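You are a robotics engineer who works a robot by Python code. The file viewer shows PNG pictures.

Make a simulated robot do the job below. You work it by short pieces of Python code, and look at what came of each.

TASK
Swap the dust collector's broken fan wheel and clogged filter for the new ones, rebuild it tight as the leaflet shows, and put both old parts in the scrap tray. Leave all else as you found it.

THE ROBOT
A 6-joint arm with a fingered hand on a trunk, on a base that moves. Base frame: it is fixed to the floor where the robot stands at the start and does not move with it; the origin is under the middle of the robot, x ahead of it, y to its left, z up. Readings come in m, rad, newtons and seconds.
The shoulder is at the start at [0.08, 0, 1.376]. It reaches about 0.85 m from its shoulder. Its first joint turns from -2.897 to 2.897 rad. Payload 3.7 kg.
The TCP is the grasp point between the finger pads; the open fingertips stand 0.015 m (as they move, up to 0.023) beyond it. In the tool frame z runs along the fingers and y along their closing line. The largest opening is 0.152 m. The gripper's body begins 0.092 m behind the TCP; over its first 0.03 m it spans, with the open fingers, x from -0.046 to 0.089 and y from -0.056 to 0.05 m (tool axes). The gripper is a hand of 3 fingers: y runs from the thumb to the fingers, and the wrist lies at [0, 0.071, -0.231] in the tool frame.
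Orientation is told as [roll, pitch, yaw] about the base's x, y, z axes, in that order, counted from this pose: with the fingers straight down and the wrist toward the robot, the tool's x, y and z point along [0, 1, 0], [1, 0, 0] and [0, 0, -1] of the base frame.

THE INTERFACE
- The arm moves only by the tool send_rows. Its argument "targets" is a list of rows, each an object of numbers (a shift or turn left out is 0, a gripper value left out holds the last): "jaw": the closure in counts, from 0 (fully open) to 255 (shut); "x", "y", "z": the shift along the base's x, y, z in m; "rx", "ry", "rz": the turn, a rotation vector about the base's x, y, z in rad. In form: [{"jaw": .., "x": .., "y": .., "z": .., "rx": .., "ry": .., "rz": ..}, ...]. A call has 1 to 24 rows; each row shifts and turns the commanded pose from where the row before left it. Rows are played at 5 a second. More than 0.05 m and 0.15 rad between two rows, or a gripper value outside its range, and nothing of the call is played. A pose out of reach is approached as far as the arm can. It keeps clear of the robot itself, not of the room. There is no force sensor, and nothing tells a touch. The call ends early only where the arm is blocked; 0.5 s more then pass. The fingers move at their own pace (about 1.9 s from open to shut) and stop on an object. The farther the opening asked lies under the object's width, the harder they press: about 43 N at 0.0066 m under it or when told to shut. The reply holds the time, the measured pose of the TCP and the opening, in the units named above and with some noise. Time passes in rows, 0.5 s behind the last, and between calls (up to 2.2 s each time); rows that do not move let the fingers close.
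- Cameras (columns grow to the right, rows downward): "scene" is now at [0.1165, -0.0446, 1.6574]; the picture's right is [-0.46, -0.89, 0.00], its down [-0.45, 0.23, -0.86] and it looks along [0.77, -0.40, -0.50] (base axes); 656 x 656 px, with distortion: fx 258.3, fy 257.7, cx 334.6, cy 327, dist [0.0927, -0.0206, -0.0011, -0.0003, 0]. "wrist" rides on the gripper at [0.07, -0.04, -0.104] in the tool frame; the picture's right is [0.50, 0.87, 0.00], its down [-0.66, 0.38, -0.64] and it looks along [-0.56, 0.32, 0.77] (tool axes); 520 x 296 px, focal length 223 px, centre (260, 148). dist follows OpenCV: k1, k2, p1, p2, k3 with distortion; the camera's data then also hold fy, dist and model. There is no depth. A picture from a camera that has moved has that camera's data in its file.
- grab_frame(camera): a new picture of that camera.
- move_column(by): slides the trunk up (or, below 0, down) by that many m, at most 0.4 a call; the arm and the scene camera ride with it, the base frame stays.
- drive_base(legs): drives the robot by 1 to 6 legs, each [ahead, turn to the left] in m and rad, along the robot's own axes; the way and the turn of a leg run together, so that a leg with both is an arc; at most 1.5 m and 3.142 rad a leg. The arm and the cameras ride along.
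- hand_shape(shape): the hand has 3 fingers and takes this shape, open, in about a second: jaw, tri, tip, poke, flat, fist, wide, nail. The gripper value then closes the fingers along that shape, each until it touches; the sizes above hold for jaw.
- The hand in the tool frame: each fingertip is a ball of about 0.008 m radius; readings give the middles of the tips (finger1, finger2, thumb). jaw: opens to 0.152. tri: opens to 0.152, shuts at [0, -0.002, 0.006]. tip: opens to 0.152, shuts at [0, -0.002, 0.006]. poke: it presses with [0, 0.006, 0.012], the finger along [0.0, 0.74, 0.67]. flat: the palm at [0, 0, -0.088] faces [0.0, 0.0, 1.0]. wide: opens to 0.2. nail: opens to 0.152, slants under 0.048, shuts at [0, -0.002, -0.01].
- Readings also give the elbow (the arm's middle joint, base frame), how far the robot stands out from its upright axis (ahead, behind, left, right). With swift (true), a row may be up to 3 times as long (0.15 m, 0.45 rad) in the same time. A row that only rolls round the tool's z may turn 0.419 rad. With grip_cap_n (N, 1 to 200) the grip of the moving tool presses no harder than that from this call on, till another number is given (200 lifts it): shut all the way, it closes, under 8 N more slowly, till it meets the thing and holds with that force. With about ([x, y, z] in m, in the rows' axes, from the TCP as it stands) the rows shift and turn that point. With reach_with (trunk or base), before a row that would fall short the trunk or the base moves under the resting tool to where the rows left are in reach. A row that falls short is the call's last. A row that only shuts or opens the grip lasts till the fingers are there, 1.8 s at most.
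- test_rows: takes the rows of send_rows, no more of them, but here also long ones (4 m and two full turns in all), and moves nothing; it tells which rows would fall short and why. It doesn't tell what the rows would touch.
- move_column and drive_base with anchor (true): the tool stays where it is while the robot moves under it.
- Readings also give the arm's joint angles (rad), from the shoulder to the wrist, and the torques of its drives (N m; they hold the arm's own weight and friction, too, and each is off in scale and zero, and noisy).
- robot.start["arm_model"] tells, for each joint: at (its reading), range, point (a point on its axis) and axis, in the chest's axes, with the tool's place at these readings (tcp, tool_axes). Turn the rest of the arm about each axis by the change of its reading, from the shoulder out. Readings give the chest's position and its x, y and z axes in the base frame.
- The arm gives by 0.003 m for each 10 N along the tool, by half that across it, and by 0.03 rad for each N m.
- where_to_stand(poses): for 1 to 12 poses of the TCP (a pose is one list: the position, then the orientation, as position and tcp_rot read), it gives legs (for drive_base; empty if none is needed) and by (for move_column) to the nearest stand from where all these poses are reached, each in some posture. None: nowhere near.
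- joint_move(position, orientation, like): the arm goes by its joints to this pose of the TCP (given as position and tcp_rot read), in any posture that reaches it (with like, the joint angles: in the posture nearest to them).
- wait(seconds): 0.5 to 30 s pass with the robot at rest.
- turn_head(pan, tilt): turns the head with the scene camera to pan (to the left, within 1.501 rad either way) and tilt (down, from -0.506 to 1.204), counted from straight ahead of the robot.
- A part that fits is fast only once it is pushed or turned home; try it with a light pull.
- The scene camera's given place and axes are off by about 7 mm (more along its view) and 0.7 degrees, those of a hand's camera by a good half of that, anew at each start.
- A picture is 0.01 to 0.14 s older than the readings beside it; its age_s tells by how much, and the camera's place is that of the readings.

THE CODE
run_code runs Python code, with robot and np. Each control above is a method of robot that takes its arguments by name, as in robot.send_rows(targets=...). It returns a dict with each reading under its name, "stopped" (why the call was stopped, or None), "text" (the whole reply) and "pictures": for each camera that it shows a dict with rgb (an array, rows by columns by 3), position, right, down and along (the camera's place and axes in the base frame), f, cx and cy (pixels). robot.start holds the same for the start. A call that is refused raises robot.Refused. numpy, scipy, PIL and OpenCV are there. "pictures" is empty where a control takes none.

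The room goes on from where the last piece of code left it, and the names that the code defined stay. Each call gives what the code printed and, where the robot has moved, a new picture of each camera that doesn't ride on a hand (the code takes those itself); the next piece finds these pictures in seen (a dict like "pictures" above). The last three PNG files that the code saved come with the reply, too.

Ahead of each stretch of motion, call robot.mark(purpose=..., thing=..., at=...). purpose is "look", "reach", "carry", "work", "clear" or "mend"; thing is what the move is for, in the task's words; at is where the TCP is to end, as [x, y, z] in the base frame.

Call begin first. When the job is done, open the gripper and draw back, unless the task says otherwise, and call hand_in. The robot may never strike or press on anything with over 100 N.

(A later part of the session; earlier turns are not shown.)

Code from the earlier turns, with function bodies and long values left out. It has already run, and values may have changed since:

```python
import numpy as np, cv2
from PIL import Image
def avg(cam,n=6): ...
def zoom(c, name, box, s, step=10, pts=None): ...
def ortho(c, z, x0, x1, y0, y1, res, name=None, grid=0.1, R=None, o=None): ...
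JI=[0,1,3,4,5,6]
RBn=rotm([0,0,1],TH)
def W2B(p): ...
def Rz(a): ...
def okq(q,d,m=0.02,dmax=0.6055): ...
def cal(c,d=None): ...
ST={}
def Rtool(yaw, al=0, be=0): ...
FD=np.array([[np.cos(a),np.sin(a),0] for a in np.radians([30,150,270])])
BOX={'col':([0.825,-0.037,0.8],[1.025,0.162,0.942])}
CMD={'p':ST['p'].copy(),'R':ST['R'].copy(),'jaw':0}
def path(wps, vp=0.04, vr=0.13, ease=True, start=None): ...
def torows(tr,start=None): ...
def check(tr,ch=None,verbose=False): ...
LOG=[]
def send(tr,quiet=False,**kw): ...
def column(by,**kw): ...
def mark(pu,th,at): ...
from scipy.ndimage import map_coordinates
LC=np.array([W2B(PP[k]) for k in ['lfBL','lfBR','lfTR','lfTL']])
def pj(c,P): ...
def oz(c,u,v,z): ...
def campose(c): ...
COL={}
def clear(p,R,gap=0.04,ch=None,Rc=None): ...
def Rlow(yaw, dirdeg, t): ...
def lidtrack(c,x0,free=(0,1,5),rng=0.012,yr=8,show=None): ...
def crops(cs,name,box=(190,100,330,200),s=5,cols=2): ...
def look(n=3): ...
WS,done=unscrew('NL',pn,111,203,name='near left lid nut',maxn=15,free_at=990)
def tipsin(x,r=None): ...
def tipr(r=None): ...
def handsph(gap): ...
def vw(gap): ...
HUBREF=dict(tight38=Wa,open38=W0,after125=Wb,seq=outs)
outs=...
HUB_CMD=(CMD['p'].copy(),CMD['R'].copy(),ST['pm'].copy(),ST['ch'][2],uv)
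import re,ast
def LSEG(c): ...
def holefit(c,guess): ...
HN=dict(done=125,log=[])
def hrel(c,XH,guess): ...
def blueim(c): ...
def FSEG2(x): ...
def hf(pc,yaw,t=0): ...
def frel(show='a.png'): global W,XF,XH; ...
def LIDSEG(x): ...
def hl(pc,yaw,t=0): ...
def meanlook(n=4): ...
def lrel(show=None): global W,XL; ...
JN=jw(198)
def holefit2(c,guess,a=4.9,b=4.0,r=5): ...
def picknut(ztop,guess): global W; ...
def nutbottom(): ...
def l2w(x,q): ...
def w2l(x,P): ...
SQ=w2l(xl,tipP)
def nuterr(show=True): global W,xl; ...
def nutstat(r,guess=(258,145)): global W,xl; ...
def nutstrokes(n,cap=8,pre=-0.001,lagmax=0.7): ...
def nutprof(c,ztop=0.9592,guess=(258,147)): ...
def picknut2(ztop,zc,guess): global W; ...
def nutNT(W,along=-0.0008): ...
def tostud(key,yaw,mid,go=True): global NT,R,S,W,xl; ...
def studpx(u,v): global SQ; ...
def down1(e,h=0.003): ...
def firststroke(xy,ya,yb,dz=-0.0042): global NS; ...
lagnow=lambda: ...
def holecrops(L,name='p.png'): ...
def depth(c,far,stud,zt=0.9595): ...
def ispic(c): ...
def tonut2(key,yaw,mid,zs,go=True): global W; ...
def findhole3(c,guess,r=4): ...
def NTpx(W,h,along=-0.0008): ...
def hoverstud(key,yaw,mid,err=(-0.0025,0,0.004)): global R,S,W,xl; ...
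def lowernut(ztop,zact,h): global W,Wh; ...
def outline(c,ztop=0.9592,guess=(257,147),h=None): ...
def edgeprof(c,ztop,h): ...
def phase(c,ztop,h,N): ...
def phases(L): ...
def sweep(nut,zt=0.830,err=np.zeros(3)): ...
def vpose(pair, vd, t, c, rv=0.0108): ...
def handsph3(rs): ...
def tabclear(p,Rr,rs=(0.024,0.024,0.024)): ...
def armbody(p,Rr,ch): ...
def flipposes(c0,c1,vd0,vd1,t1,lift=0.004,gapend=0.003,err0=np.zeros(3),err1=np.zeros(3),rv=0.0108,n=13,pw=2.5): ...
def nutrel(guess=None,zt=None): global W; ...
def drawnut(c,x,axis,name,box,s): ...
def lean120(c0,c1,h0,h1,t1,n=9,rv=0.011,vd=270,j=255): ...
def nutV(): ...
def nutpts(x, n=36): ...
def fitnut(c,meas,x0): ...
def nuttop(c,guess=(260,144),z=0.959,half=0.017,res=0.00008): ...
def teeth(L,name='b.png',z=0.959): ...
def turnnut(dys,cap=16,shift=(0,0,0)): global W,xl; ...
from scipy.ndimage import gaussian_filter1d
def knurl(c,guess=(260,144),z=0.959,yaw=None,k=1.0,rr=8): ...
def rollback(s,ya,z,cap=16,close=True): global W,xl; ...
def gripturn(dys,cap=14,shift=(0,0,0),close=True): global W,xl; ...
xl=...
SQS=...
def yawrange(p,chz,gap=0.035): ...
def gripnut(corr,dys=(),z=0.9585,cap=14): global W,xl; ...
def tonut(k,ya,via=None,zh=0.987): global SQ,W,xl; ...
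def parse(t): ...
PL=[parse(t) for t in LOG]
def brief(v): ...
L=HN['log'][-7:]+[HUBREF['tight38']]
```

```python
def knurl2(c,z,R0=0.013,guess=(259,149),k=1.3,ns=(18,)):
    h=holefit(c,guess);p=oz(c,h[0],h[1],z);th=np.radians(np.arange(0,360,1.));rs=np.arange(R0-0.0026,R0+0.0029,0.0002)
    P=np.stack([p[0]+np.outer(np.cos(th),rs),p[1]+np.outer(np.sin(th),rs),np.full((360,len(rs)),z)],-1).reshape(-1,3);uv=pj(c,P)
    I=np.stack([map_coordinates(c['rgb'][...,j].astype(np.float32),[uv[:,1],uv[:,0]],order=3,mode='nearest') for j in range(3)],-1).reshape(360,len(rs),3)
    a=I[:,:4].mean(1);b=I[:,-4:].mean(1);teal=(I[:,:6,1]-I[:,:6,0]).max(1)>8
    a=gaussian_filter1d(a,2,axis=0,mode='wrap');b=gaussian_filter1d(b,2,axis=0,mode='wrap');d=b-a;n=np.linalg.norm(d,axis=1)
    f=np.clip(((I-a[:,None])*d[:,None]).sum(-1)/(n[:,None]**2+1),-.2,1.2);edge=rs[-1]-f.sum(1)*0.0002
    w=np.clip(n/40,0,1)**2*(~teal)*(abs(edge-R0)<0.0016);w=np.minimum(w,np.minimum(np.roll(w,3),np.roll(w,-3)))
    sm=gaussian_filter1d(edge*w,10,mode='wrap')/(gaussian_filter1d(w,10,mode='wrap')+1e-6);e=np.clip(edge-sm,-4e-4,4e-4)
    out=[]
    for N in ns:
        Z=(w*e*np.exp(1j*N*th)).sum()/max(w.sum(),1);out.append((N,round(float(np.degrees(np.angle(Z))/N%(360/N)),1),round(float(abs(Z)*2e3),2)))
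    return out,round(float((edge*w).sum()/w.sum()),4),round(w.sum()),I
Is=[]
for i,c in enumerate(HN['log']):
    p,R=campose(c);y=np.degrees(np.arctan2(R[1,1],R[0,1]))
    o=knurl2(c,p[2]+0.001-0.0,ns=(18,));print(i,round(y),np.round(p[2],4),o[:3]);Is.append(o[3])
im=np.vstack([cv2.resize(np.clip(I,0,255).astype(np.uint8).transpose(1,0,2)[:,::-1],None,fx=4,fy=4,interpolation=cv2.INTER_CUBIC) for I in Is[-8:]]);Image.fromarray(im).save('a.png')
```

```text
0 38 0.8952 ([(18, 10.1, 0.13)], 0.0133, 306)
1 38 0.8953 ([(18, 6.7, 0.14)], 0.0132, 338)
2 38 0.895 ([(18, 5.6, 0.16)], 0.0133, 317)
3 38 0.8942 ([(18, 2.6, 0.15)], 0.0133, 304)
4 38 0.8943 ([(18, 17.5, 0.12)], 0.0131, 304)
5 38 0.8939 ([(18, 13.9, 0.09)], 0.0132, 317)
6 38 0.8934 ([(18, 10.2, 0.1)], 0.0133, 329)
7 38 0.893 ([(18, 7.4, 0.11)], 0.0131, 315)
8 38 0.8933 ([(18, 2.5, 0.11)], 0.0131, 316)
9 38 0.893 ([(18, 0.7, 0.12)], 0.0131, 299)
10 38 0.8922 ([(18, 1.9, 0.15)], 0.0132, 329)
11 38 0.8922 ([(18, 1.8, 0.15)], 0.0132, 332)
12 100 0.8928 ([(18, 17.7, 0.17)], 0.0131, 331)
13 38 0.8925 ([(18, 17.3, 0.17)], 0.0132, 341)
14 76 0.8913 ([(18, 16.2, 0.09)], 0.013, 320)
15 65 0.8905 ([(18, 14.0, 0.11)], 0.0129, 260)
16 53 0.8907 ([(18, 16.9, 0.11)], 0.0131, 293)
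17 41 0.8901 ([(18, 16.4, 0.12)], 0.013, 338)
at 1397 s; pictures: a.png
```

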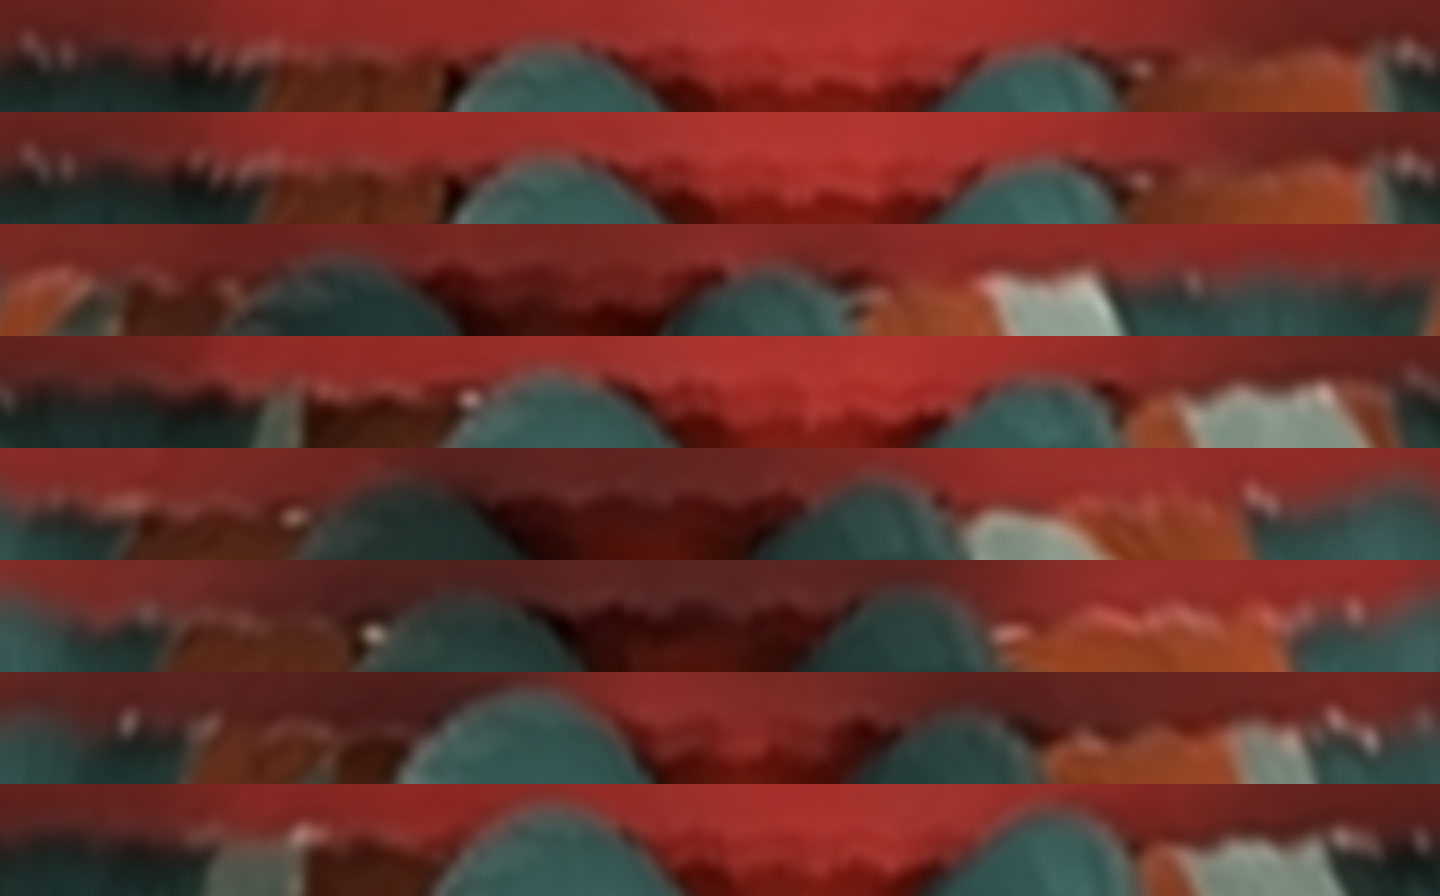

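```python
print(BOX); print(LC); print(FD)
S=avg('scene',5)
ortho(cal(S),0.832,0.5,1.12,-0.45,0.65,0.001,'a.png',grid=0.05,R=RBn,o=np.zeros(3));
```

```text
{'tN': ([0.887, 0.258, 0.83], [0.892, 0.597, 0.859]), 'tF': ([1.076, 0.258, 0.83], [1.081, 0.597, 0.859]), 'tR': ([0.887, 0.257, 0.83], [1.081, 0.263, 0.859]), 'tL': ([0.887, 0.592, 0.83], [1.081, 0.597, 0.859]), 'mat': ([0.548, 0.344, 0.83], [0.867, 0.74, 0.842])}
[[ 0.59589268  0.18389314  0.83298931]
 [ 0.58297542 -0.23462135  0.83325567]
 [ 0.73062254 -0.23671377  1.09541449]
 [ 0.74373853  0.18120833  1.09579266]]
[[ 8.66025404e-01  5.00000000e-01  0.00000000e+00]
 [-8.66025404e-01  5.00000000e-01  0.00000000e+00]
 [-1.83697020e-16 -1.00000000e+00  0.00000000e+00]]
at 1397 s; pictures: a.png
```

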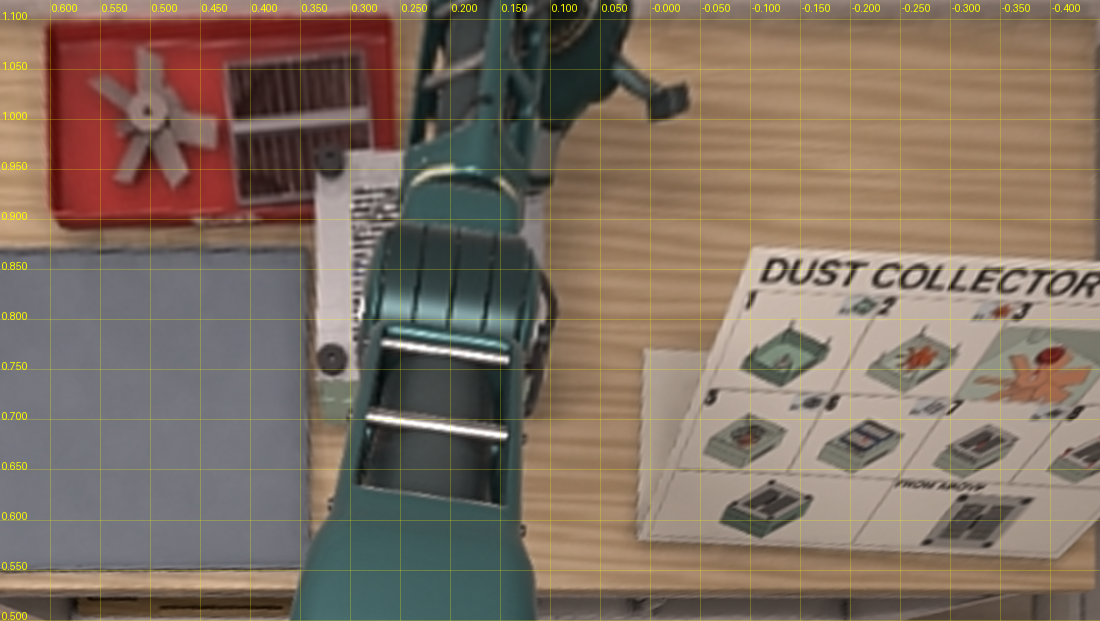

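```python
def pushpose(R,gap,n,wallpt,ztip):
    # TCP so that the two leading fingertips touch the wall with outward normal n about wallpt
    H=handsph(gap);P=H[:,:3]@R.T;tips=P[[0,6,12]];n=np.r_[n,0.];k=np.argsort(tips@n)[:2];mid=tips[k].mean(0)
    p=np.r_[wallpt,ztip]+n*0.0085-mid;low=(P[:,2]+p[2]-H[:,3])<0.947;d=((P+p-np.r_[wallpt,0])@n-H[:,3])
    return p,np.round(tips[k]+p,4),np.round(d[low].min(),4),np.round(np.sort(d[~low])[:2],4)
G=0.125
for tl in (8,12):
  R1=Rlow(150,90,tl);R2=Rlow(120,180,tl)
  for nm,R,n,a,b in (('p1',R1,(0,1),(0.7945,0.326),(0.7945,0.243)),('p2',R2,(-1,0),(0.6945,0.143),(0.8228,0.143)),('p3',R1,(0,1),(0.9228,0.243),(0.9228,0.17))):
    pa_=pushpose(R,G,n,a,0.922);pb_=pushpose(R,G,n,b,0.922);print(tl,nm,pa_)
    for chz in (1.474,1.44,1.41):
        ch=ST['ch'].copy();ch[2]=chz;out=[]
        for p in (pa_[0]+np.r_[n,0]*0.015+[0,0,0.06],pa_[0]+np.r_[n,0]*0.015,pb_[0]):
            q,d,o=clear(p,R,G,ch);out.append((bool(okq(q,d,0.01,0.606)),np.round(q[JI],2).tolist(),round(d,3),round(o['handleaf'],3),round(o['armleaf'],3)))
        print('   ',chz,out)
```

```text
8 p1 (array([0.7945    , 0.37048705, 0.92477949]), array([[0.7334, 0.3345, 0.922 ],
       [0.8556, 0.3345, 0.922 ]]), np.float64(-0.0004), array([-0.0473, -0.0149]))
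    1.474 [(True, [-0.38, 0.43, 1.39, -0.67, -1.42, -2.27], np.float64(0.511), np.float64(0.298), np.float64(0.363)), (True, [-0.38, 0.43, 1.16, -0.71, -1.25, -2.12], np.float64(0.544), np.float64(0.296), np.float64(0.363)), (True, [-0.16, 0.32, 1.33, -0.62, -1.16, -2.35], np.float64(0.52), np.float64(0.2), np.float64(0.304))]
    1.44 [(True, [-0.38, 0.45, 1.49, -0.67, -1.52, -2.35], np.float64(0.494), np.float64(0.298), np.float64(0.354)), (True, [-0.38, 0.42, 1.3, -0.69, -1.35, -2.21], np.float64(0.525), np.float64(0.296), np.float64(0.353)), (True, [-0.16, 0.33, 1.46, -0.59, -1.27, -2.43], np.float64(0.5), np.float64(0.2), np.float64(0.302))]
    1.41 [(True, [-0.38, 0.47, 1.56, -0.67, -1.6, -2.41], np.float64(0.481), np.float64(0.298), np.float64(0.346)), (True, [-0.38, 0.43, 1.4, -0.67, -1.43, -2.28], np.float64(0.509), np.float64(0.296), np.float64(0.345)), (True, [-0.16, 0.34, 1.55, -0.57, -1.36, -2.49], np.float64(0.483), np.float64(0.2), np.float64(0.3))]
8 p2 (array([0.65001295, 0.143     , 0.92477949]), array([[0.686 , 0.2041, 0.922 ],
       [0.686 , 0.0819, 0.922 ]]), np.float64(-0.0004), array([0.0033, 0.0033]))
    1.474 [(True, [0.33, -0.13, 2.14, -0.44, -1.35, -2.38], np.float64(0.359), np.float64(0.063), np.float64(0.239)), (True, [0.33, -0.17, 1.93, -0.47, -1.14, -2.28], np.float64(0.405), np.float64(0.063), np.float64(0.218)), (True, [0.22, 0.25, 1.45, -0.55, -1.13, -2.14], np.float64(0.501), np.float64(0.042), np.float64(0.167))]
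    1.44 [(True, [0.33, -0.1, 2.24, -0.43, -1.48, -2.44], np.float64(0.335), np.float64(0.063), np.float64(0.239)), (True, [0.33, -0.15, 2.05, -0.45, -1.26, -2.34], np.float64(0.379), np.float64(0.063), np.float64(0.218)), (True, [0.22, 0.25, 1.57, -0.52, -1.24, -2.2], np.float64(0.48), np.float64(0.042), np.float64(0.167))]
    1.41 [(True, [0.33, -0.05, 2.32, -0.43, -1.59, -2.5], np.float64(0.314), np.float64(0.063), np.float64(0.239)), (True, [0.33, -0.13, 2.15, -0.44, -1.37, -2.39], np.float64(0.356), np.float64(0.063), np.float64(0.218)), (True, [0.22, 0.27, 1.66, -0.51, -1.33, -2.26], np.float64(0.462), np.float64(0.042), np.float64(0.167))]
8 p3 (array([0.9228    , 0.28748705, 0.92477949]), array([[0.8617, 0.2515, 0.922 ],
       [0.9839, 0.2515, 0.922 ]]), np.float64(-0.0004), array([-0.0473, -0.0149]))
    1.474 [(True, [-0.14, 0.84, 0.61, -0.67, -0.99, -2.23], np.float64(0.597), np.float64(0.278), np.float64(0.32)), (False, [-0.14, 0.92, 0.24, -0.84, -0.77, -1.97], np.float64(0.626), np.float64(0.273), np.float64(0.318)), (False, [0.03, 0.91, 0.24, -0.8, -0.65, -2.12], np.float64(0.618), np.float64(0.197), np.float64(0.254))]
    1.44 [(True, [-0.14, 0.81, 0.81, -0.61, -1.12, -2.35], np.float64(0.582), np.float64(0.278), np.float64(0.309)), (False, [-0.14, 0.97, 0.24, -0.81, -0.8, -2.02], np.float64(0.609), np.float64(0.273), np.float64(0.315)), (True, [0.03, 0.84, 0.53, -0.64, -0.82, -2.33], np.float64(0.601), np.float64(0.197), np.float64(0.246))]
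    1.41 [(True, [-0.14, 0.81, 0.93, -0.59, -1.22, -2.42], np.float64(0.571), np.float64(0.278), np.float64(0.303)), (True, [-0.14, 0.84, 0.64, -0.66, -1.01, -2.25], np.float64(0.595), np.float64(0.273), np.float64(0.301)), (True, [0.03, 0.78, 0.76, -0.56, -0.96, -2.46], np.float64(0.587), np.float64(0.197), np.float64(0.24))]
12 p1 (array([0.7945    , 0.37059328, 0.92226239]), array([[0.7334, 0.3345, 0.922 ],
       [0.8556, 0.3345, 0.922 ]]), np.float64(0.0), array([-0.0385, -0.0055]))
    1.474 [(True, [-0.41, 0.45, 1.33, -0.75, -1.43, -2.25], np.float64(0.52), np.float64(0.306), np.float64(0.369)), (True, [-0.41, 0.46, 1.08, -0.78, -1.26, -2.08], np.float64(0.554), np.float64(0.305), np.float64(0.369)), (True, [-0.2, 0.34, 1.28, -0.7, -1.16, -2.31], np.float64(0.528), np.float64(0.209), np.float64(0.315))]
    1.44 [(True, [-0.41, 0.46, 1.43, -0.74, -1.51, -2.33], np.float64(0.503), np.float64(0.306), np.float64(0.36)), (True, [-0.41, 0.45, 1.23, -0.76, -1.35, -2.18], np.float64(0.535), np.float64(0.305), np.float64(0.359)), (True, [-0.2, 0.33, 1.41, -0.67, -1.27, -2.4], np.float64(0.507), np.float64(0.209), np.float64(0.312))]
    1.41 [(True, [-0.41, 0.48, 1.51, -0.74, -1.59, -2.4], np.float64(0.49), np.float64(0.306), np.float64(0.352)), (True, [-0.41, 0.45, 1.34, -0.75, -1.44, -2.26], np.float64(0.518), np.float64(0.305), np.float64(0.351)), (True, [-0.2, 0.34, 1.51, -0.65, -1.35, -2.47], np.float64(0.49), np.float64(0.209), np.float64(0.309))]
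12 p2 (array([0.64990672, 0.143     , 0.92226239]), array([[0.686 , 0.2041, 0.922 ],
       [0.686 , 0.0819, 0.922 ]]), np.float64(-0.0), array([0.0061, 0.0061]))
    1.474 [(True, [0.35, -0.19, 2.15, -0.42, -1.26, -2.35], np.float64(0.355), np.float64(0.064), np.float64(0.245)), (True, [0.35, -0.21, 1.94, -0.47, -1.05, -2.24], np.float64(0.403), np.float64(0.063), np.float64(0.224)), (True, [0.23, 0.2, 1.48, -0.56, -1.06, -2.09], np.float64(0.495), np.float64(0.042), np.float64(0.167))]
    1.44 [(True, [0.35, -0.15, 2.26, -0.41, -1.38, -2.41], np.float64(0.33), np.float64(0.064), np.float64(0.245)), (True, [0.35, -0.2, 2.07, -0.44, -1.16, -2.3], np.float64(0.375), np.float64(0.063), np.float64(0.224)), (True, [0.23, 0.2, 1.61, -0.52, -1.17, -2.17], np.float64(0.473), np.float64(0.042), np.float64(0.167))]
    1.41 [(True, [0.35, -0.11, 2.34, -0.4, -1.5, -2.46], np.float64(0.308), np.float64(0.064), np.float64(0.245)), (True, [0.35, -0.18, 2.16, -0.42, -1.27, -2.36], np.float64(0.352), np.float64(0.063), np.float64(0.224)), (True, [0.23, 0.22, 1.7, -0.5, -1.26, -2.22], np.float64(0.454), np.float64(0.042), np.float64(0.167))]
12 p3 (array([0.9228    , 0.28759328, 0.92226239]), array([[0.8617, 0.2515, 0.922 ],
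       [0.9839, 0.2515, 0.922 ]]), np.float64(0.0), array([-0.0385, -0.0055]))
    1.474 [(True, [-0.17, 0.89, 0.47, -0.79, -0.96, -2.14], np.float64(0.603), np.float64(0.28), np.float64(0.333)), (False, [-0.17, 0.91, 0.24, -0.92, -0.82, -1.93], np.float64(0.632), np.float64(0.276), np.float64(0.327)), (False, [-0.0, 0.9, 0.24, -0.9, -0.69, -2.05], np.float64(0.623), np.float64(0.197), np.float64(0.264))]
    1.44 [(True, [-0.17, 0.83, 0.74, -0.71, -1.11, -2.3], np.float64(0.588), np.float64(0.28), np.float64(0.319)), (False, [-0.17, 0.96, 0.24, -0.89, -0.84, -1.98], np.float64(0.615), np.float64(0.276), np.float64(0.324)), (True, [-0.0, 0.88, 0.4, -0.79, -0.78, -2.21], np.float64(0.605), np.float64(0.197), np.float64(0.258))]
    1.41 [(True, [-0.17, 0.82, 0.88, -0.67, -1.21, -2.39], np.float64(0.577), np.float64(0.28), np.float64(0.311)), (True, [-0.17, 0.88, 0.52, -0.77, -0.98, -2.17], np.float64(0.601), np.float64(0.276), np.float64(0.313)), (True, [-0.0, 0.79, 0.7, -0.66, -0.95, -2.39], np.float64(0.591), np.float64(0.197), np.float64(0.251))]
at 1397 s; pictures: none, as the robot has not moved
```

```python
COL['c']=xl[:2].copy();COL['yaw']=xl[5]
R1=Rlow(150,90,10);R2=Rlow(120,180,10);JG=vw(G)
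pS=pushpose(R1,G,(0,1),(0.7945,0.326),0.921)[0]+[0,0.016,0];print(pS)
s0=l2w(xl,SQ);p0=np.r_[s0[:2],CMD['p'][2]]
tr=[((CMD['p']+p0)/2,CMD['R'].copy(),JN),(p0+[0,0,0.002],CMD['R'].copy(),JN)]
tr+=path([(p0+[0,0,0.024],Rtool(120),JN),((0.85,0.215,1.012),Rlow(132,90,4),170),((0.805,0.33,1.012),Rlow(146,90,9),JG),(pS+[0,0,0.072],R1,JG)],vp=[0.015,0.035,0.04,0.03],start=tr[-1])
bad=check(tr);print(robot.test_rows(targets=torows(tr))['text'][:60])
if not bad:
    mark('reach','dust collector',pS)
    send(tr,grip_cap_n=60);W=look(3);xl=lidtrack(W,xl,free=(0,1,2,5),rng=0.003,yr=1.5,show='a.png')
    T=tipsin(xl);print(np.round(T,4))
```

```text
[0.7945     0.38656213 0.92252187]
rows 13 bad [] d 0.494..0.591 maxdq 0.19 {'armleaf': (0.195, 1), 'handleaf': (0.099, 1), 'wall': (0.165, 0), 'table': (0.109, 0), 'col': (-0.002, 0), 'armcol': (0.186, 0), 'tN': (0.126, 0), 'tF': (0.208, 0), 'tR': (0.125, 0), 'tL': (0.193, 12), 'mat': (0.124, 12)}
every row is in reach
fingertips at the last pose, as now be
t 1400.6 p [0.7927 0.3883 0.9955] err mm [-1.8  1.8  1. ] fk-cam [-0.9  0.9 -1.4] deg [ 0.1 -0.   0.1] gap 0.1202 tq [-0.95, 10.95, -1.44, 6.71, -0.68, 0.39, -0.05]
lid [0.7915 0.223  0.9453] deg [ 0.23 -0.14 -1.25] corr 0.00
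[[-0.0628  0.1288  0.0499]
 [-0.0032  0.2322  0.0312]
 [ 0.0592  0.1313  0.0496]]
at 1401 s; pictures: scene, a.png
```

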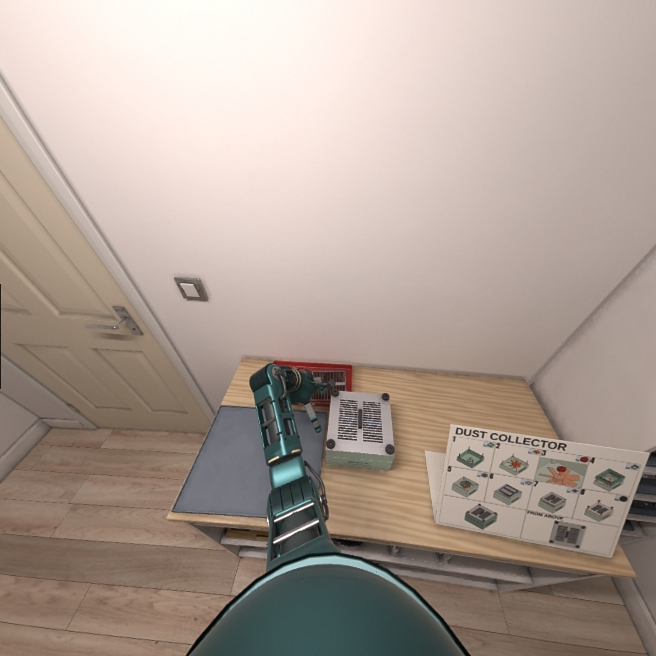

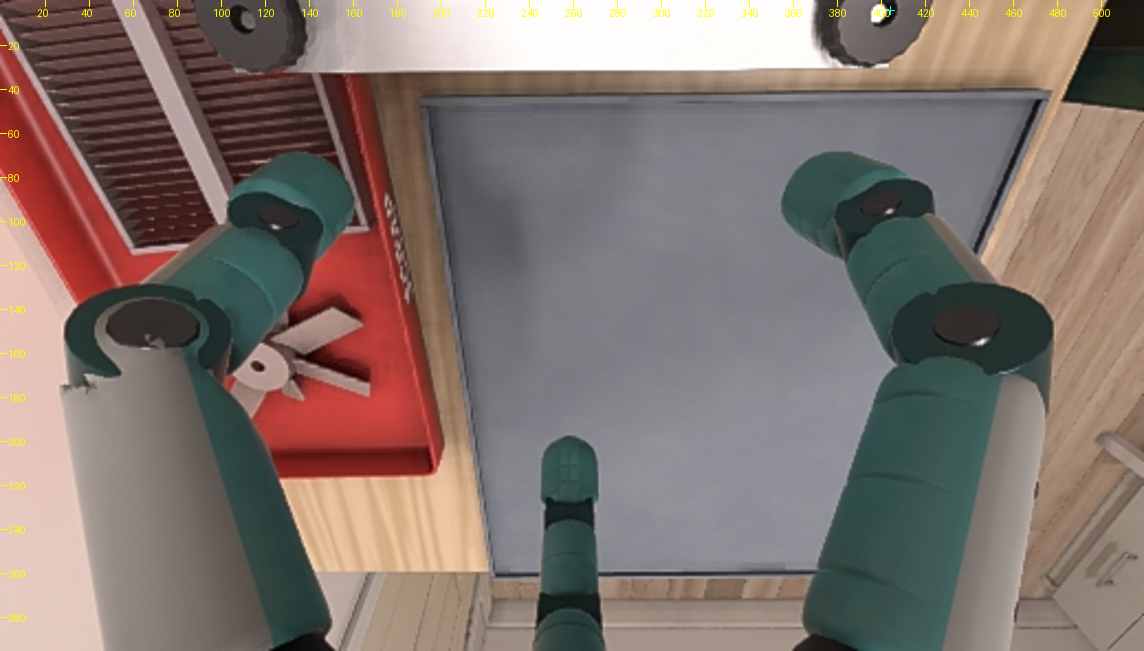

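```python
xl=np.array([0.7945,0.226,0.9453,0.004,-0.0025,np.radians(0.25)])
print(np.round(oz(W,110.5,8.5,0.959),4),np.round(oz(W,400,6.5,0.959),4),np.round(l2w(xl,SQS['FL']),4),np.round(l2w(xl,SQS['NL']),4))
def blob(c,uv,r=6):
    g=c['rgb'].astype(np.float32).max(2);u,v=uv
    for it in range(6):
        U,V=np.meshgrid(np.arange(int(u)-r-1,int(u)+r+2),np.arange(int(v)-r-1,int(v)+r+2));G_=g[V,U];m=(np.hypot(U-u,V-v)<r)*np.clip(110-G_,0,50)
        u,v=(m*U).sum()/m.sum(),(m*V).sum()/m.sum()
    return np.array([u,v])
SB={}
def scenecol(guess,keys=('FL','FR','NL','NR'),calib=False,name='a.png'):
    S=avg('scene',5);A=[];B=[];pts=[]
    for k in keys:
        w=l2w(guess,SQS[k]);uv=pj(S,[w+np.r_[SB.get(k,[0,0]),0]])[0];b=blob(S,uv);p=oz(S,b[0],b[1],w[2])[:2];pts.append(b)
        if calib: SB[k]=p-w[:2]
        A.append(SQS[k][:2]);B.append(p-SB[k])
    A=np.array(A);B=np.array(B);a=A-A.mean(0);b=B-B.mean(0);th=np.arctan2((a[:,0]*b[:,1]-a[:,1]*b[:,0]).sum(),(a*b).sum());c=B.mean(0)-Rz(th)[:2,:2]@A.mean(0)
    print('collector',np.round(c,4),round(np.degrees(th),1),'res',np.round((B-(A@Rz(th)[:2,:2].T+c))*1e3,1).tolist())
    m=np.mean(pts,0).astype(int);zoom(S,name,(m[0]-100,m[1]-70,m[0]+100,m[1]+80),5,20,pts=pts)
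    return np.r_[c,guess[2:5],th]
scenecol(xl,calib=True);print(SB)
```

```text
[0.8801 0.3138 0.959 ] [0.7089 0.3121 0.959 ] [0.8797 0.3127 0.9563] [0.7065 0.313  0.9558]
collector [0.7945 0.226 ] 0.2 res [[-0.0, -0.0], [0.0, 0.0], [-0.0, -0.0], [0.0, 0.0]]
{'FL': array([0.00731589, 0.00719801]), 'FR': array([-0.00138772,  0.00353581]), 'NL': array([0.00140328, 0.00038019]), 'NR': array([0.00198832, 0.00081144])}
at 1401 s; pictures: a.png
```

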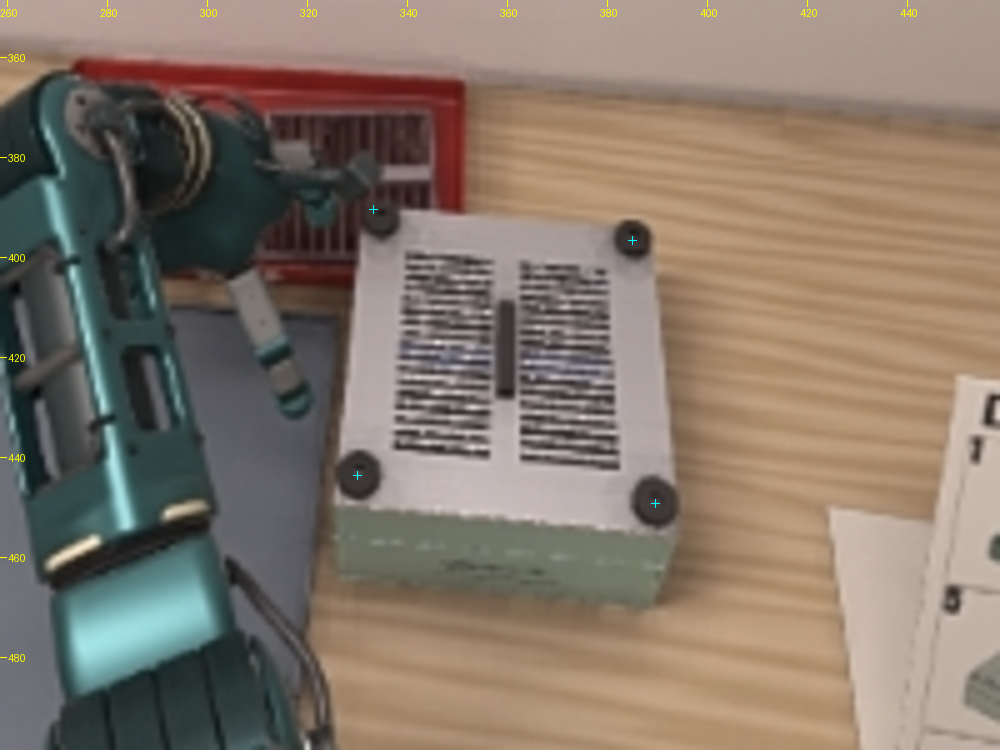

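```python
SB['FL']=np.array([0.,0.002])
mark('reach','dust collector',pS)
column(-0.072)
pE=np.array([0.789,0.3705-0.083-0.004,CMD['p'][2]])
tr=path([(CMD['p']+[0,-0.014,0],),(CMD['p']+[-0.004,-0.04,0],),(pE,)],vp=[0.009,0.012,0.016])
bad=check(tr);print(robot.test_rows(targets=torows(tr))['text'][:30])
if not bad:
    mark('carry','dust collector',pE)
    send(tr,grip_cap_n=60);g=xl.copy();g[:2]=[0.790,0.143];print(tipr())
    S=avg('scene',3);zoom(S,'a.png',(280,340,480,510),5,20,pts=pj(S,[l2w(g,SQS[k]) for k in SQS]));W=look();zoom(W,'b.png',(0,0,520,296),2,20)
```

```text
t 1402.0 p [0.7931 0.3886 0.9235] err mm [-1.4  2.  -0.3] fk-cam [-0.6  0.8 -0.6] deg [ 0.  -0.1 -0. ] gap 0.1206 tq [-1.25, 11.38, -1.59, 6.11, -0.78, 0.5, 0.03]
rows 9 bad [] d 0.475..0.507 maxdq 0.04 {'armleaf': (0.303, 8), 'handleaf': (0.199, 8), 'wall': (0.231, 0), 'table': (0.06, 0), 'col': (-0.011, 3), 'armcol': (0.119, 8), 'tN': (0.062, 0), 'tF': (0.221, 0), 'tR': (0.065, 6), 'tL': (0.166, 0), 'mat': (0.053, 0)}
every row is in reach
fingerti
t 1404.2 p [0.7873 0.2935 0.9255] err mm [-1.7 10.   1.7] fk-cam [-0.9  0.1 -1.3] deg [0.1 0.1 0.3] gap 0.1211 tq [5.75, 7.08, -1.86, 4.75, -3.83, 0.12, -0.94]
[[0.0675, 0.006], [0.0689, 0.0064], [0.0697, 0.0064]]
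at 1405 s; pictures: scene, a.png, b.png
```

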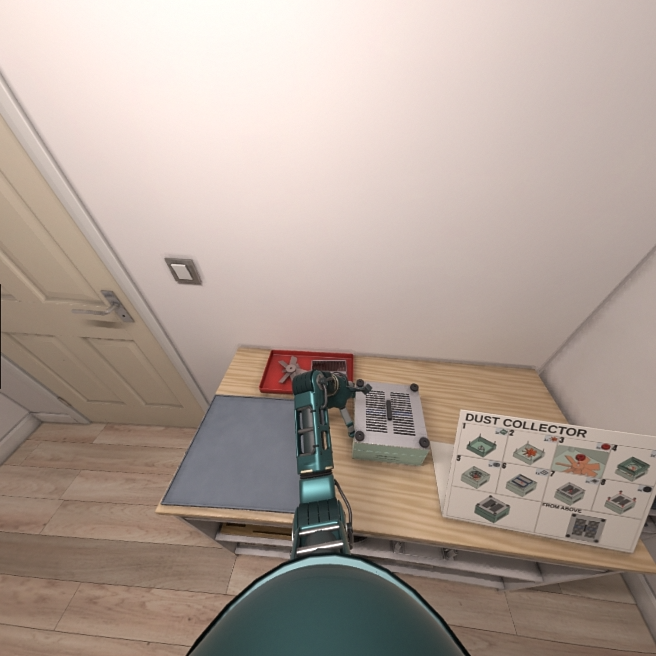

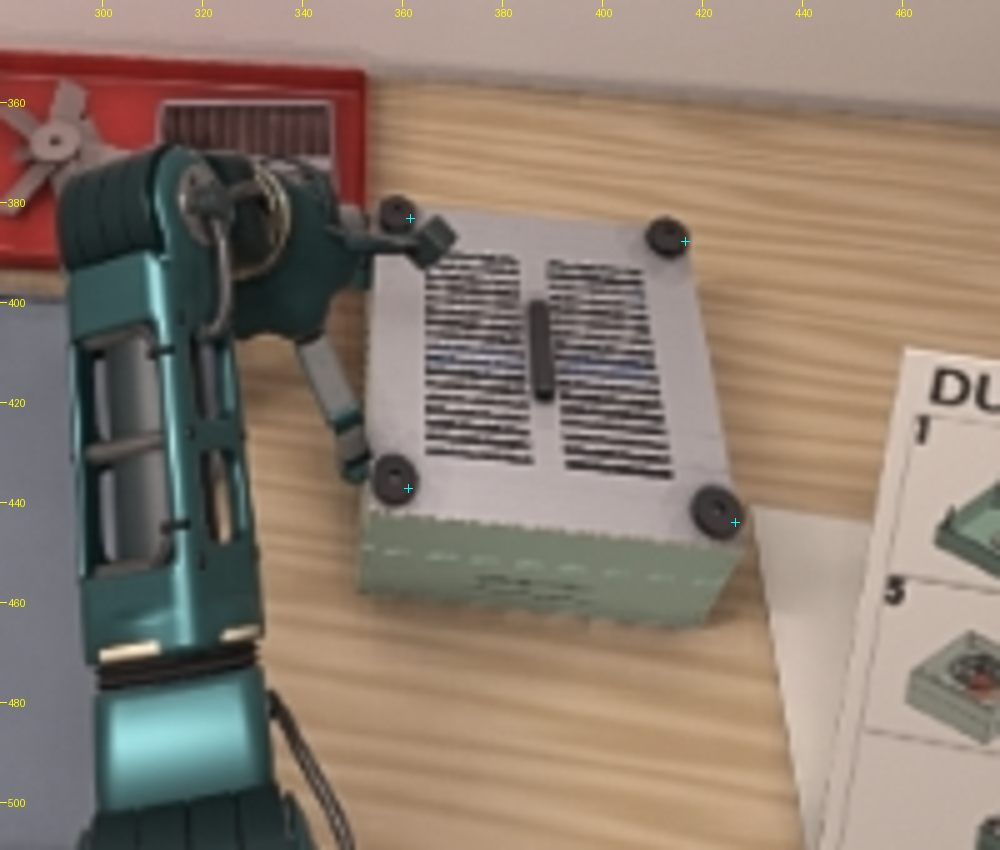

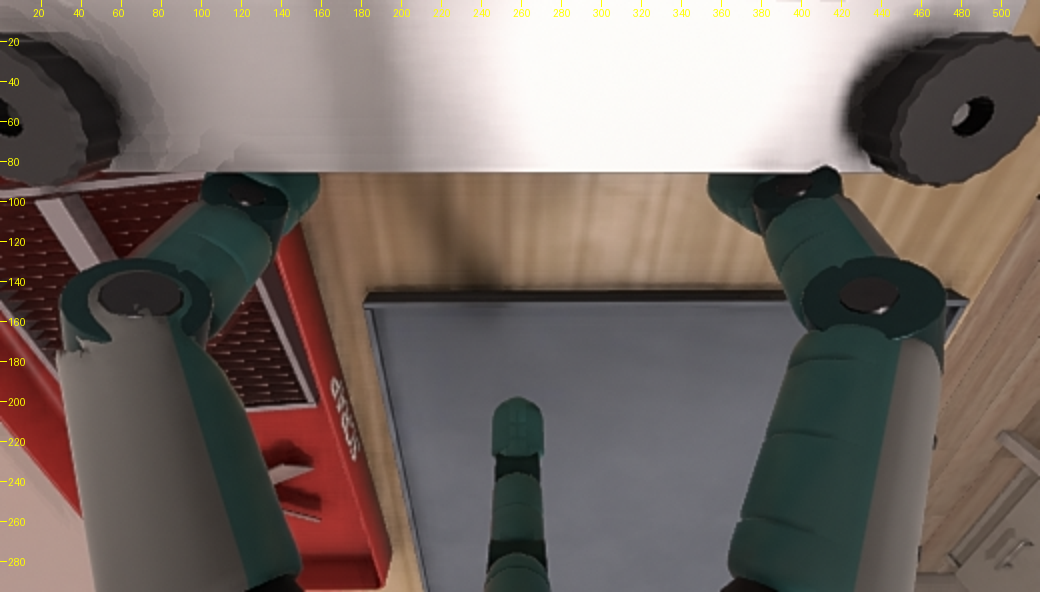

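```python
g[:2]=[0.793,0.151];xl=scenecol(g,keys=('FR','NL','NR'))
COL['c']=xl[:2]+[0,-0.009];COL['yaw']=xl[5];c0=COL['c'].copy();z=CMD['p'][2]
p2=pushpose(R2,G,(-1,0),(c0[0]-0.1,c0[1]+0.012),0.921)[0];print(p2)
tr=path([(CMD['p']+[0,-0.009,0],)],vp=0.008)
tr2=path([((0.775,0.305,z+0.003),R1),((0.69,0.305,z+0.012),Rlow(142,115,8)),((0.628,0.255,z+0.012),Rlow(130,155,8)),(p2+[-0.022,0.02,0.002],R2),(p2+[-0.012,0,0],R2)],vp=[0.02,0.04,0.04,0.035,0.02],start=tr[-1])
bad=check(tr2[1:]);print(robot.test_rows(targets=torows(tr+tr2))['text'][:200])
```

```text
collector [0.792  0.1479] -0.1 res [[-0.1, 0.1], [0.1, 0.3], [0.0, -0.4]]
[0.64748142 0.1508637  0.92252187]
rows 10 bad [] d 0.330..0.470 maxdq 0.19 {'armleaf': (0.226, 9), 'handleaf': (0.071, 9), 'wall': (0.247, 0), 'table': (0.059, 9), 'col': (-0.005, 4), 'armcol': (0.157, 0), 'tN': (0.072, 0), 'tF': (0.237, 0), 'tR': (0.073, 0), 'tL': (0.239, 0), 'mat': (0.056, 0)}
every row is in reach
fingertips at the last pose, as now bent (base frame): [[0.587, -0.001, 0.903], [0.701, 0.031, 0.922], [0.671, -0.087, 0.922]]
at 1405 s; pictures: scene, a.png
```

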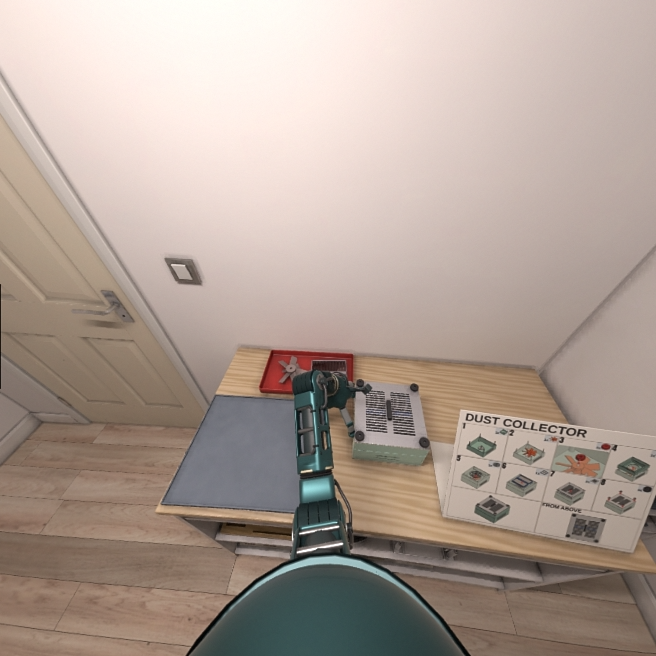

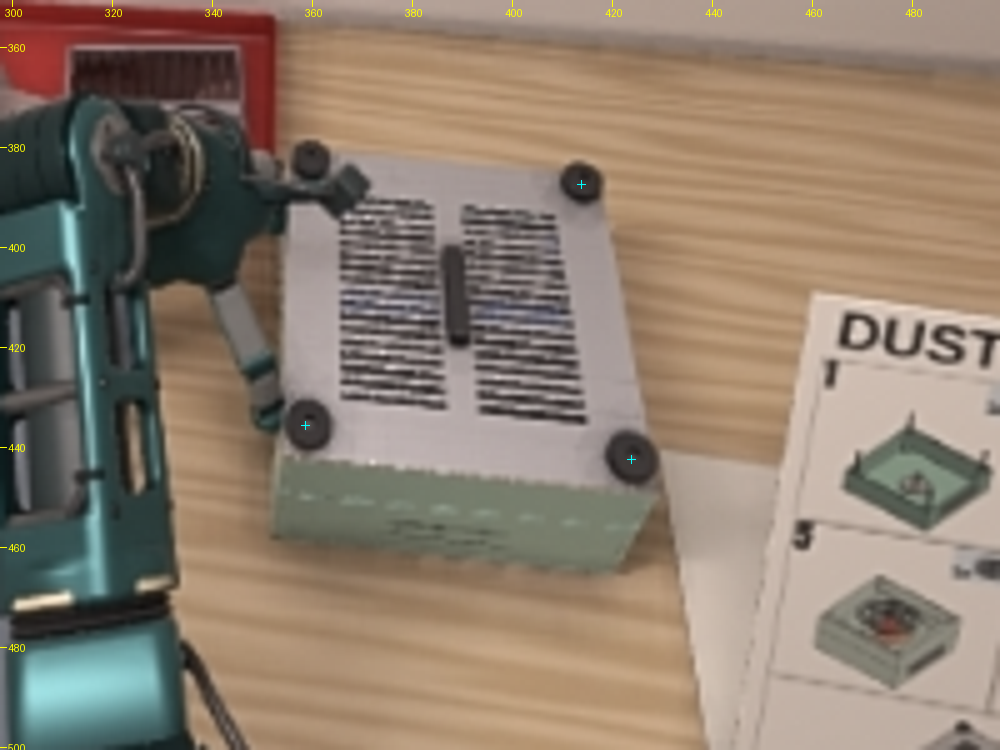

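```python
tr2=path([((0.775,0.305,z+0.003),R1),((0.68,0.318,z+0.014),Rlow(142,115,8)),((0.612,0.262,z+0.014),Rlow(130,155,8)),(p2+[-0.03,0.03,0.003],R2),(p2+[-0.012,0,0],R2)],vp=[0.02,0.04,0.04,0.035,0.02],start=tr[-1])
bad=check(tr2[1:])
pE=p2+[0.131+0.008,-0.016,0]
tr3=path([(p2+[0.008,0,0],),(pE,)],vp=[0.009,0.017],start=tr2[-1])
bad+=check(tr3);t=robot.test_rows(targets=torows(tr+tr2))['text'][:30];print(t)
D=[clear(p,R,G)[2]['col'] for p,R,j in tr2];print(np.round(D,3))
if not bad and min(D[1:])>0.006:
    send(tr,quiet=True,grip_cap_n=60)
    mark('reach','dust collector',p2);send(tr2,quiet=True)
    mark('carry','dust collector',pE);send(tr3)
    g[:2]=[0.922,0.125];S=avg('scene',3);zoom(S,'a.png',(300,310,500,480),5,20,pts=pj(S,[l2w(g,SQS[k]) for k in SQS]));W=look();zoom(W,'b.png',(0,0,520,296),2,20)
```

```text
rows 11 bad [] d 0.320..0.469 maxdq 0.19 {'armleaf': (0.226, 10), 'handleaf': (0.071, 10), 'wall': (0.248, 0), 'table': (0.059, 9), 'col': (0.002, 4), 'armcol': (0.157, 0), 'tN': (0.073, 0), 'tF': (0.237, 0), 'tR': (0.073, 0), 'tL': (0.24, 0), 'mat': (0.056, 0)}
rows 11 bad [] d 0.351..0.463 maxdq 0.09 {'armleaf': (0.158, 10), 'handleaf': (0.034, 10), 'wall': (0.269, 10), 'table': (0.059, 0), 'col': (-0.011, 2), 'armcol': (0.121, 10), 'tN': (0.1, 10), 'tF': (0.26, 10), 'tR': (0.1, 10), 'tL': (0.398, 9), 'mat': (0.145, 0)}
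every row is in reach
fingerti
[0.002 0.019 0.025 0.027 0.025 0.002 0.025 0.028 0.03  0.028 0.018 0.012]
at 1405 s; pictures: scene
```

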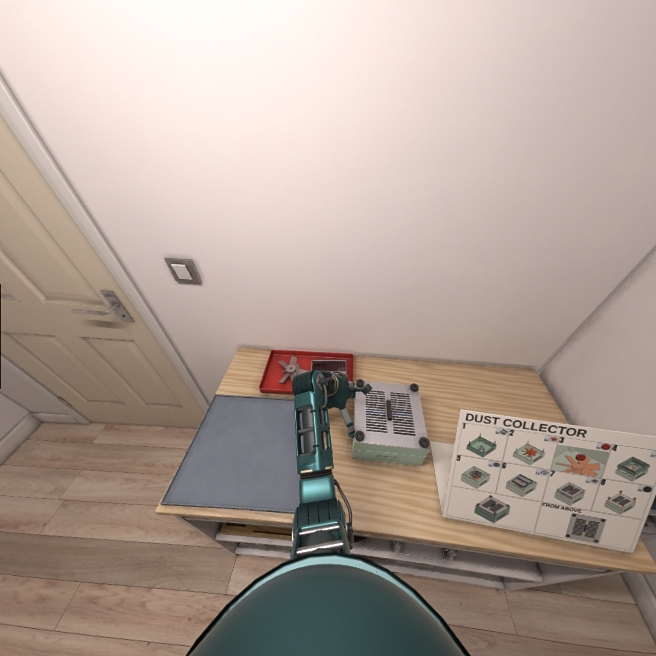

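```python
tr2=path([((0.775,0.303,z+0.003),R1),((0.66,0.322,z+0.014),Rlow(141,118,8)),((0.612,0.285,z+0.014),Rlow(132,150,8)),(p2+[-0.03,0.03,0.003],R2),(p2+[-0.012,0,0],R2)],vp=[0.02,0.042,0.035,0.04,0.02],start=tr[-1])
bad=check(tr2[1:])
tr3=path([(p2+[0.008,0,0],),(pE,)],vp=[0.009,0.017],start=tr2[-1])
bad+=check(tr3);t=robot.test_rows(targets=torows(tr+tr2))['text'][:30];print(t)
D=[clear(p,R,G)[2]['col'] for p,R,j in tr2];print(np.round(D,3))
if not bad and min(D[1:])>0.008 and t.startswith('every'):
    send(tr,quiet=True,grip_cap_n=60)
    mark('reach','dust collector',p2);send(tr2,quiet=True)
    mark('carry','dust collector',pE);send(tr3)
    g[:2]=[0.922,0.125];S=avg('scene',3);zoom(S,'a.png',(300,310,500,480),5,20,pts=pj(S,[l2w(g,SQS[k]) for k in SQS]));W=look();zoom(W,'b.png',(0,0,520,296),2,20)
```

```text
rows 11 bad [] d 0.321..0.468 maxdq 0.22 {'armleaf': (0.226, 10), 'handleaf': (0.071, 10), 'wall': (0.249, 0), 'table': (0.059, 10), 'col': (0.012, 10), 'armcol': (0.157, 0), 'tN': (0.073, 0), 'tF': (0.238, 0), 'tR': (0.073, 0), 'tL': (0.242, 0), 'mat': (0.056, 0)}
rows 11 bad [] d 0.351..0.463 maxdq 0.09 {'armleaf': (0.158, 10), 'handleaf': (0.034, 10), 'wall': (0.269, 10), 'table': (0.059, 0), 'col': (-0.011, 2), 'armcol': (0.121, 10), 'tN': (0.1, 10), 'tF': (0.26, 10), 'tR': (0.1, 10), 'tL': (0.398, 9), 'mat': (0.145, 0)}
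every row is in reach
fingerti
[0.001 0.018 0.025 0.03  0.03  0.016 0.025 0.027 0.029 0.028 0.018 0.012]
t 1411.0 p [0.7781 0.1368 0.9209] err mm [-8.4  1.9 -1.6] fk-cam [-0.2  0.   0.2] deg [ 0.4  0.2 -0. ] gap 0.1238 tq [-2.64, 13.98, -1.95, 8.2, -0.14, 2.82, 0.72]
at 1411 s; pictures: scene, a.png, b.png
```

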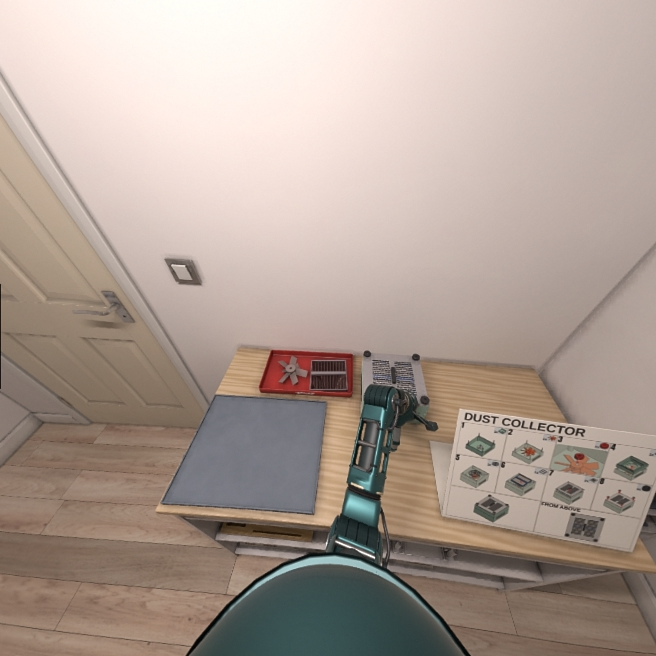

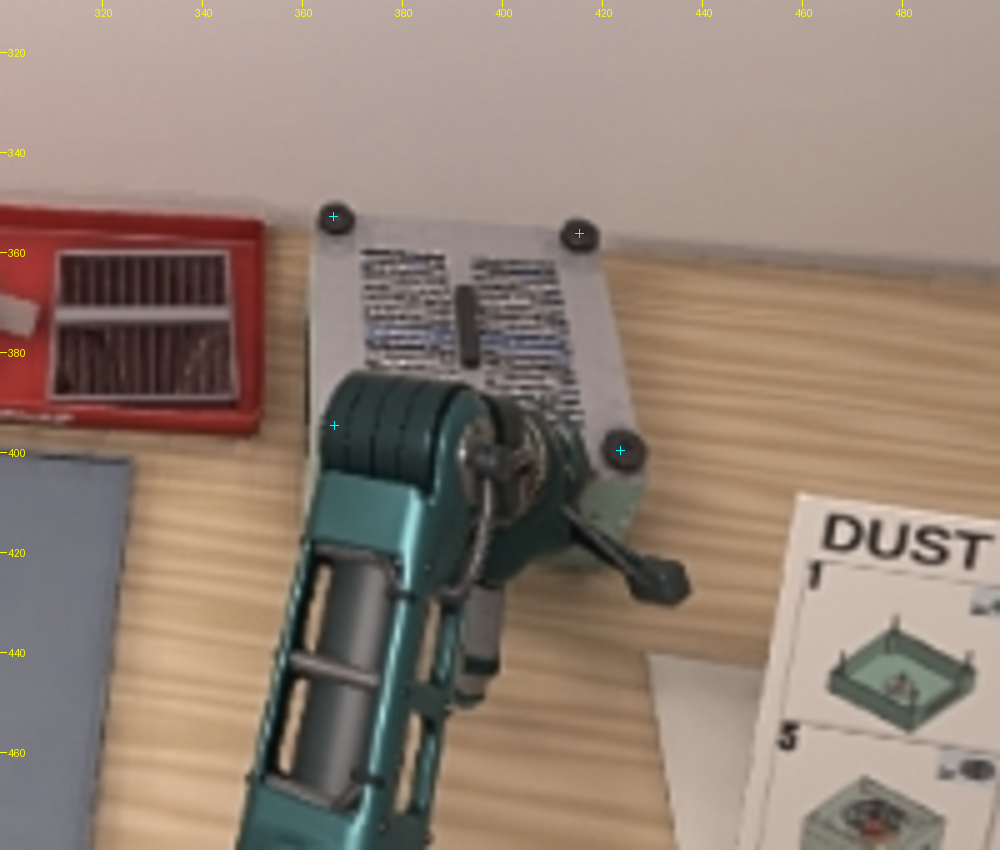

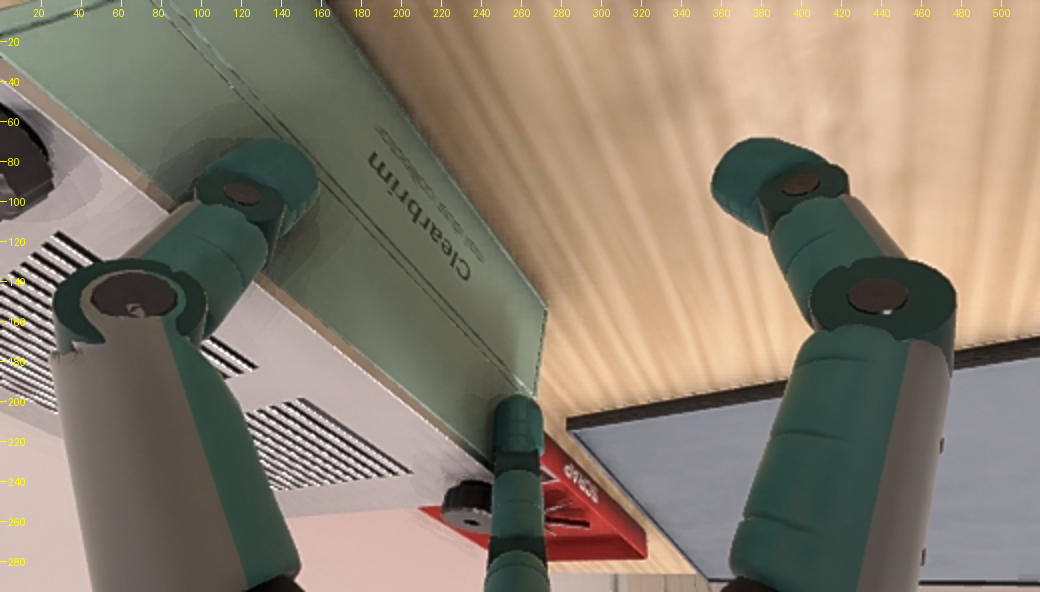

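```python
xl=scenecol(g,keys=('FR','FL','NR'));COL['c']=xl[:2].copy();COL['yaw']=xl[5];c0=xl[:2].copy()
p3=pushpose(R1,G,(0,1),(c0[0],c0[1]+0.1),0.921)[0];print(p3)
tr2=path([((0.757,0.155,z+0.003),R2),((0.742,0.262,z+0.012),Rlow(131,150,8)),((0.79,0.304,z+0.014),Rlow(141,118,8)),(p3+[-0.03,0.026,0.004],R1),(p3+[0,0.012,0],R1)],vp=[0.02,0.04,0.035,0.04,0.02])
bad=check(tr2[1:])
pE=p3+[0.9228-c0[0],0.0697-c0[1]-0.009,0]
tr3=path([(p3+[0,-0.008,0],),(pE,)],vp=[0.009,0.014],start=tr2[-1])
bad+=check(tr3);t=robot.test_rows(targets=torows(tr2+tr3))['text'][:300];print(t)
D=[clear(p,R,G)[2]['col'] for p,R,j in tr2];print(np.round(D,3))
if not bad and min(D[1:])>0.008 and t.startswith('every'):
    mark('reach','dust collector',p3);send(tr2,quiet=True,grip_cap_n=60)
    mark('carry','dust collector',pE);send(tr3)
    g[:2]=[0.9228,0.0697];S=avg('scene',3);zoom(S,'a.png',(320,310,520,480),5,20,pts=pj(S,[l2w(g,SQS[k]) for k in SQS]));W=look();zoom(W,'b.png',(0,0,520,296),2,20)
```

```text
collector [0.9184 0.1216] 0.2 res [[0.8, 0.2], [-0.8, -1.0], [0.0, 0.8]]
[0.91840013 0.26613375 0.92252187]
rows 11 bad [] d 0.419..0.589 maxdq 0.26 {'armleaf': (0.175, 0), 'handleaf': (0.047, 0), 'wall': (0.108, 10), 'table': (0.059, 10), 'col': (0.011, 4), 'armcol': (0.181, 10), 'tN': (0.038, 8), 'tF': (0.107, 10), 'tR': (0.055, 9), 'tL': (0.223, 7), 'mat': (0.061, 7)}
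rows 8 bad [] d 0.586..0.588 maxdq 0.03 {'armleaf': (0.238, 7), 'handleaf': (0.189, 7), 'wall': (0.103, 7), 'table': (0.059, 0), 'col': (-0.011, 3), 'armcol': (0.15, 7), 'tN': (0.043, 0), 'tF': (0.108, 0), 'tR': (0.036, 7), 'tL': (0.241, 0), 'mat': (0.071, 0)}
every row is in reach
fingertips at the last pose, as now bent (base frame): [[0.875, -0.059, 0.922], [0.96, 0.025, 0.904], [0.993, -0.09, 0.922]]
[-0.003  0.013  0.019  0.022  0.021  0.011  0.028  0.03   0.028  0.024
  0.016  0.012]
t 1415.8 p [0.9194 0.2123 0.9226] err mm [-3.4  7.   0.1] fk-cam [-1.3  0.2 -1.4] deg [ 0.1  0.1 -0.3] gap 0.1225 tq [5.14, 14.62, -1.39, 6.11, -3.25, 0.45, -0.82]
at 1416 s; pictures: scene, a.png, b.png
```

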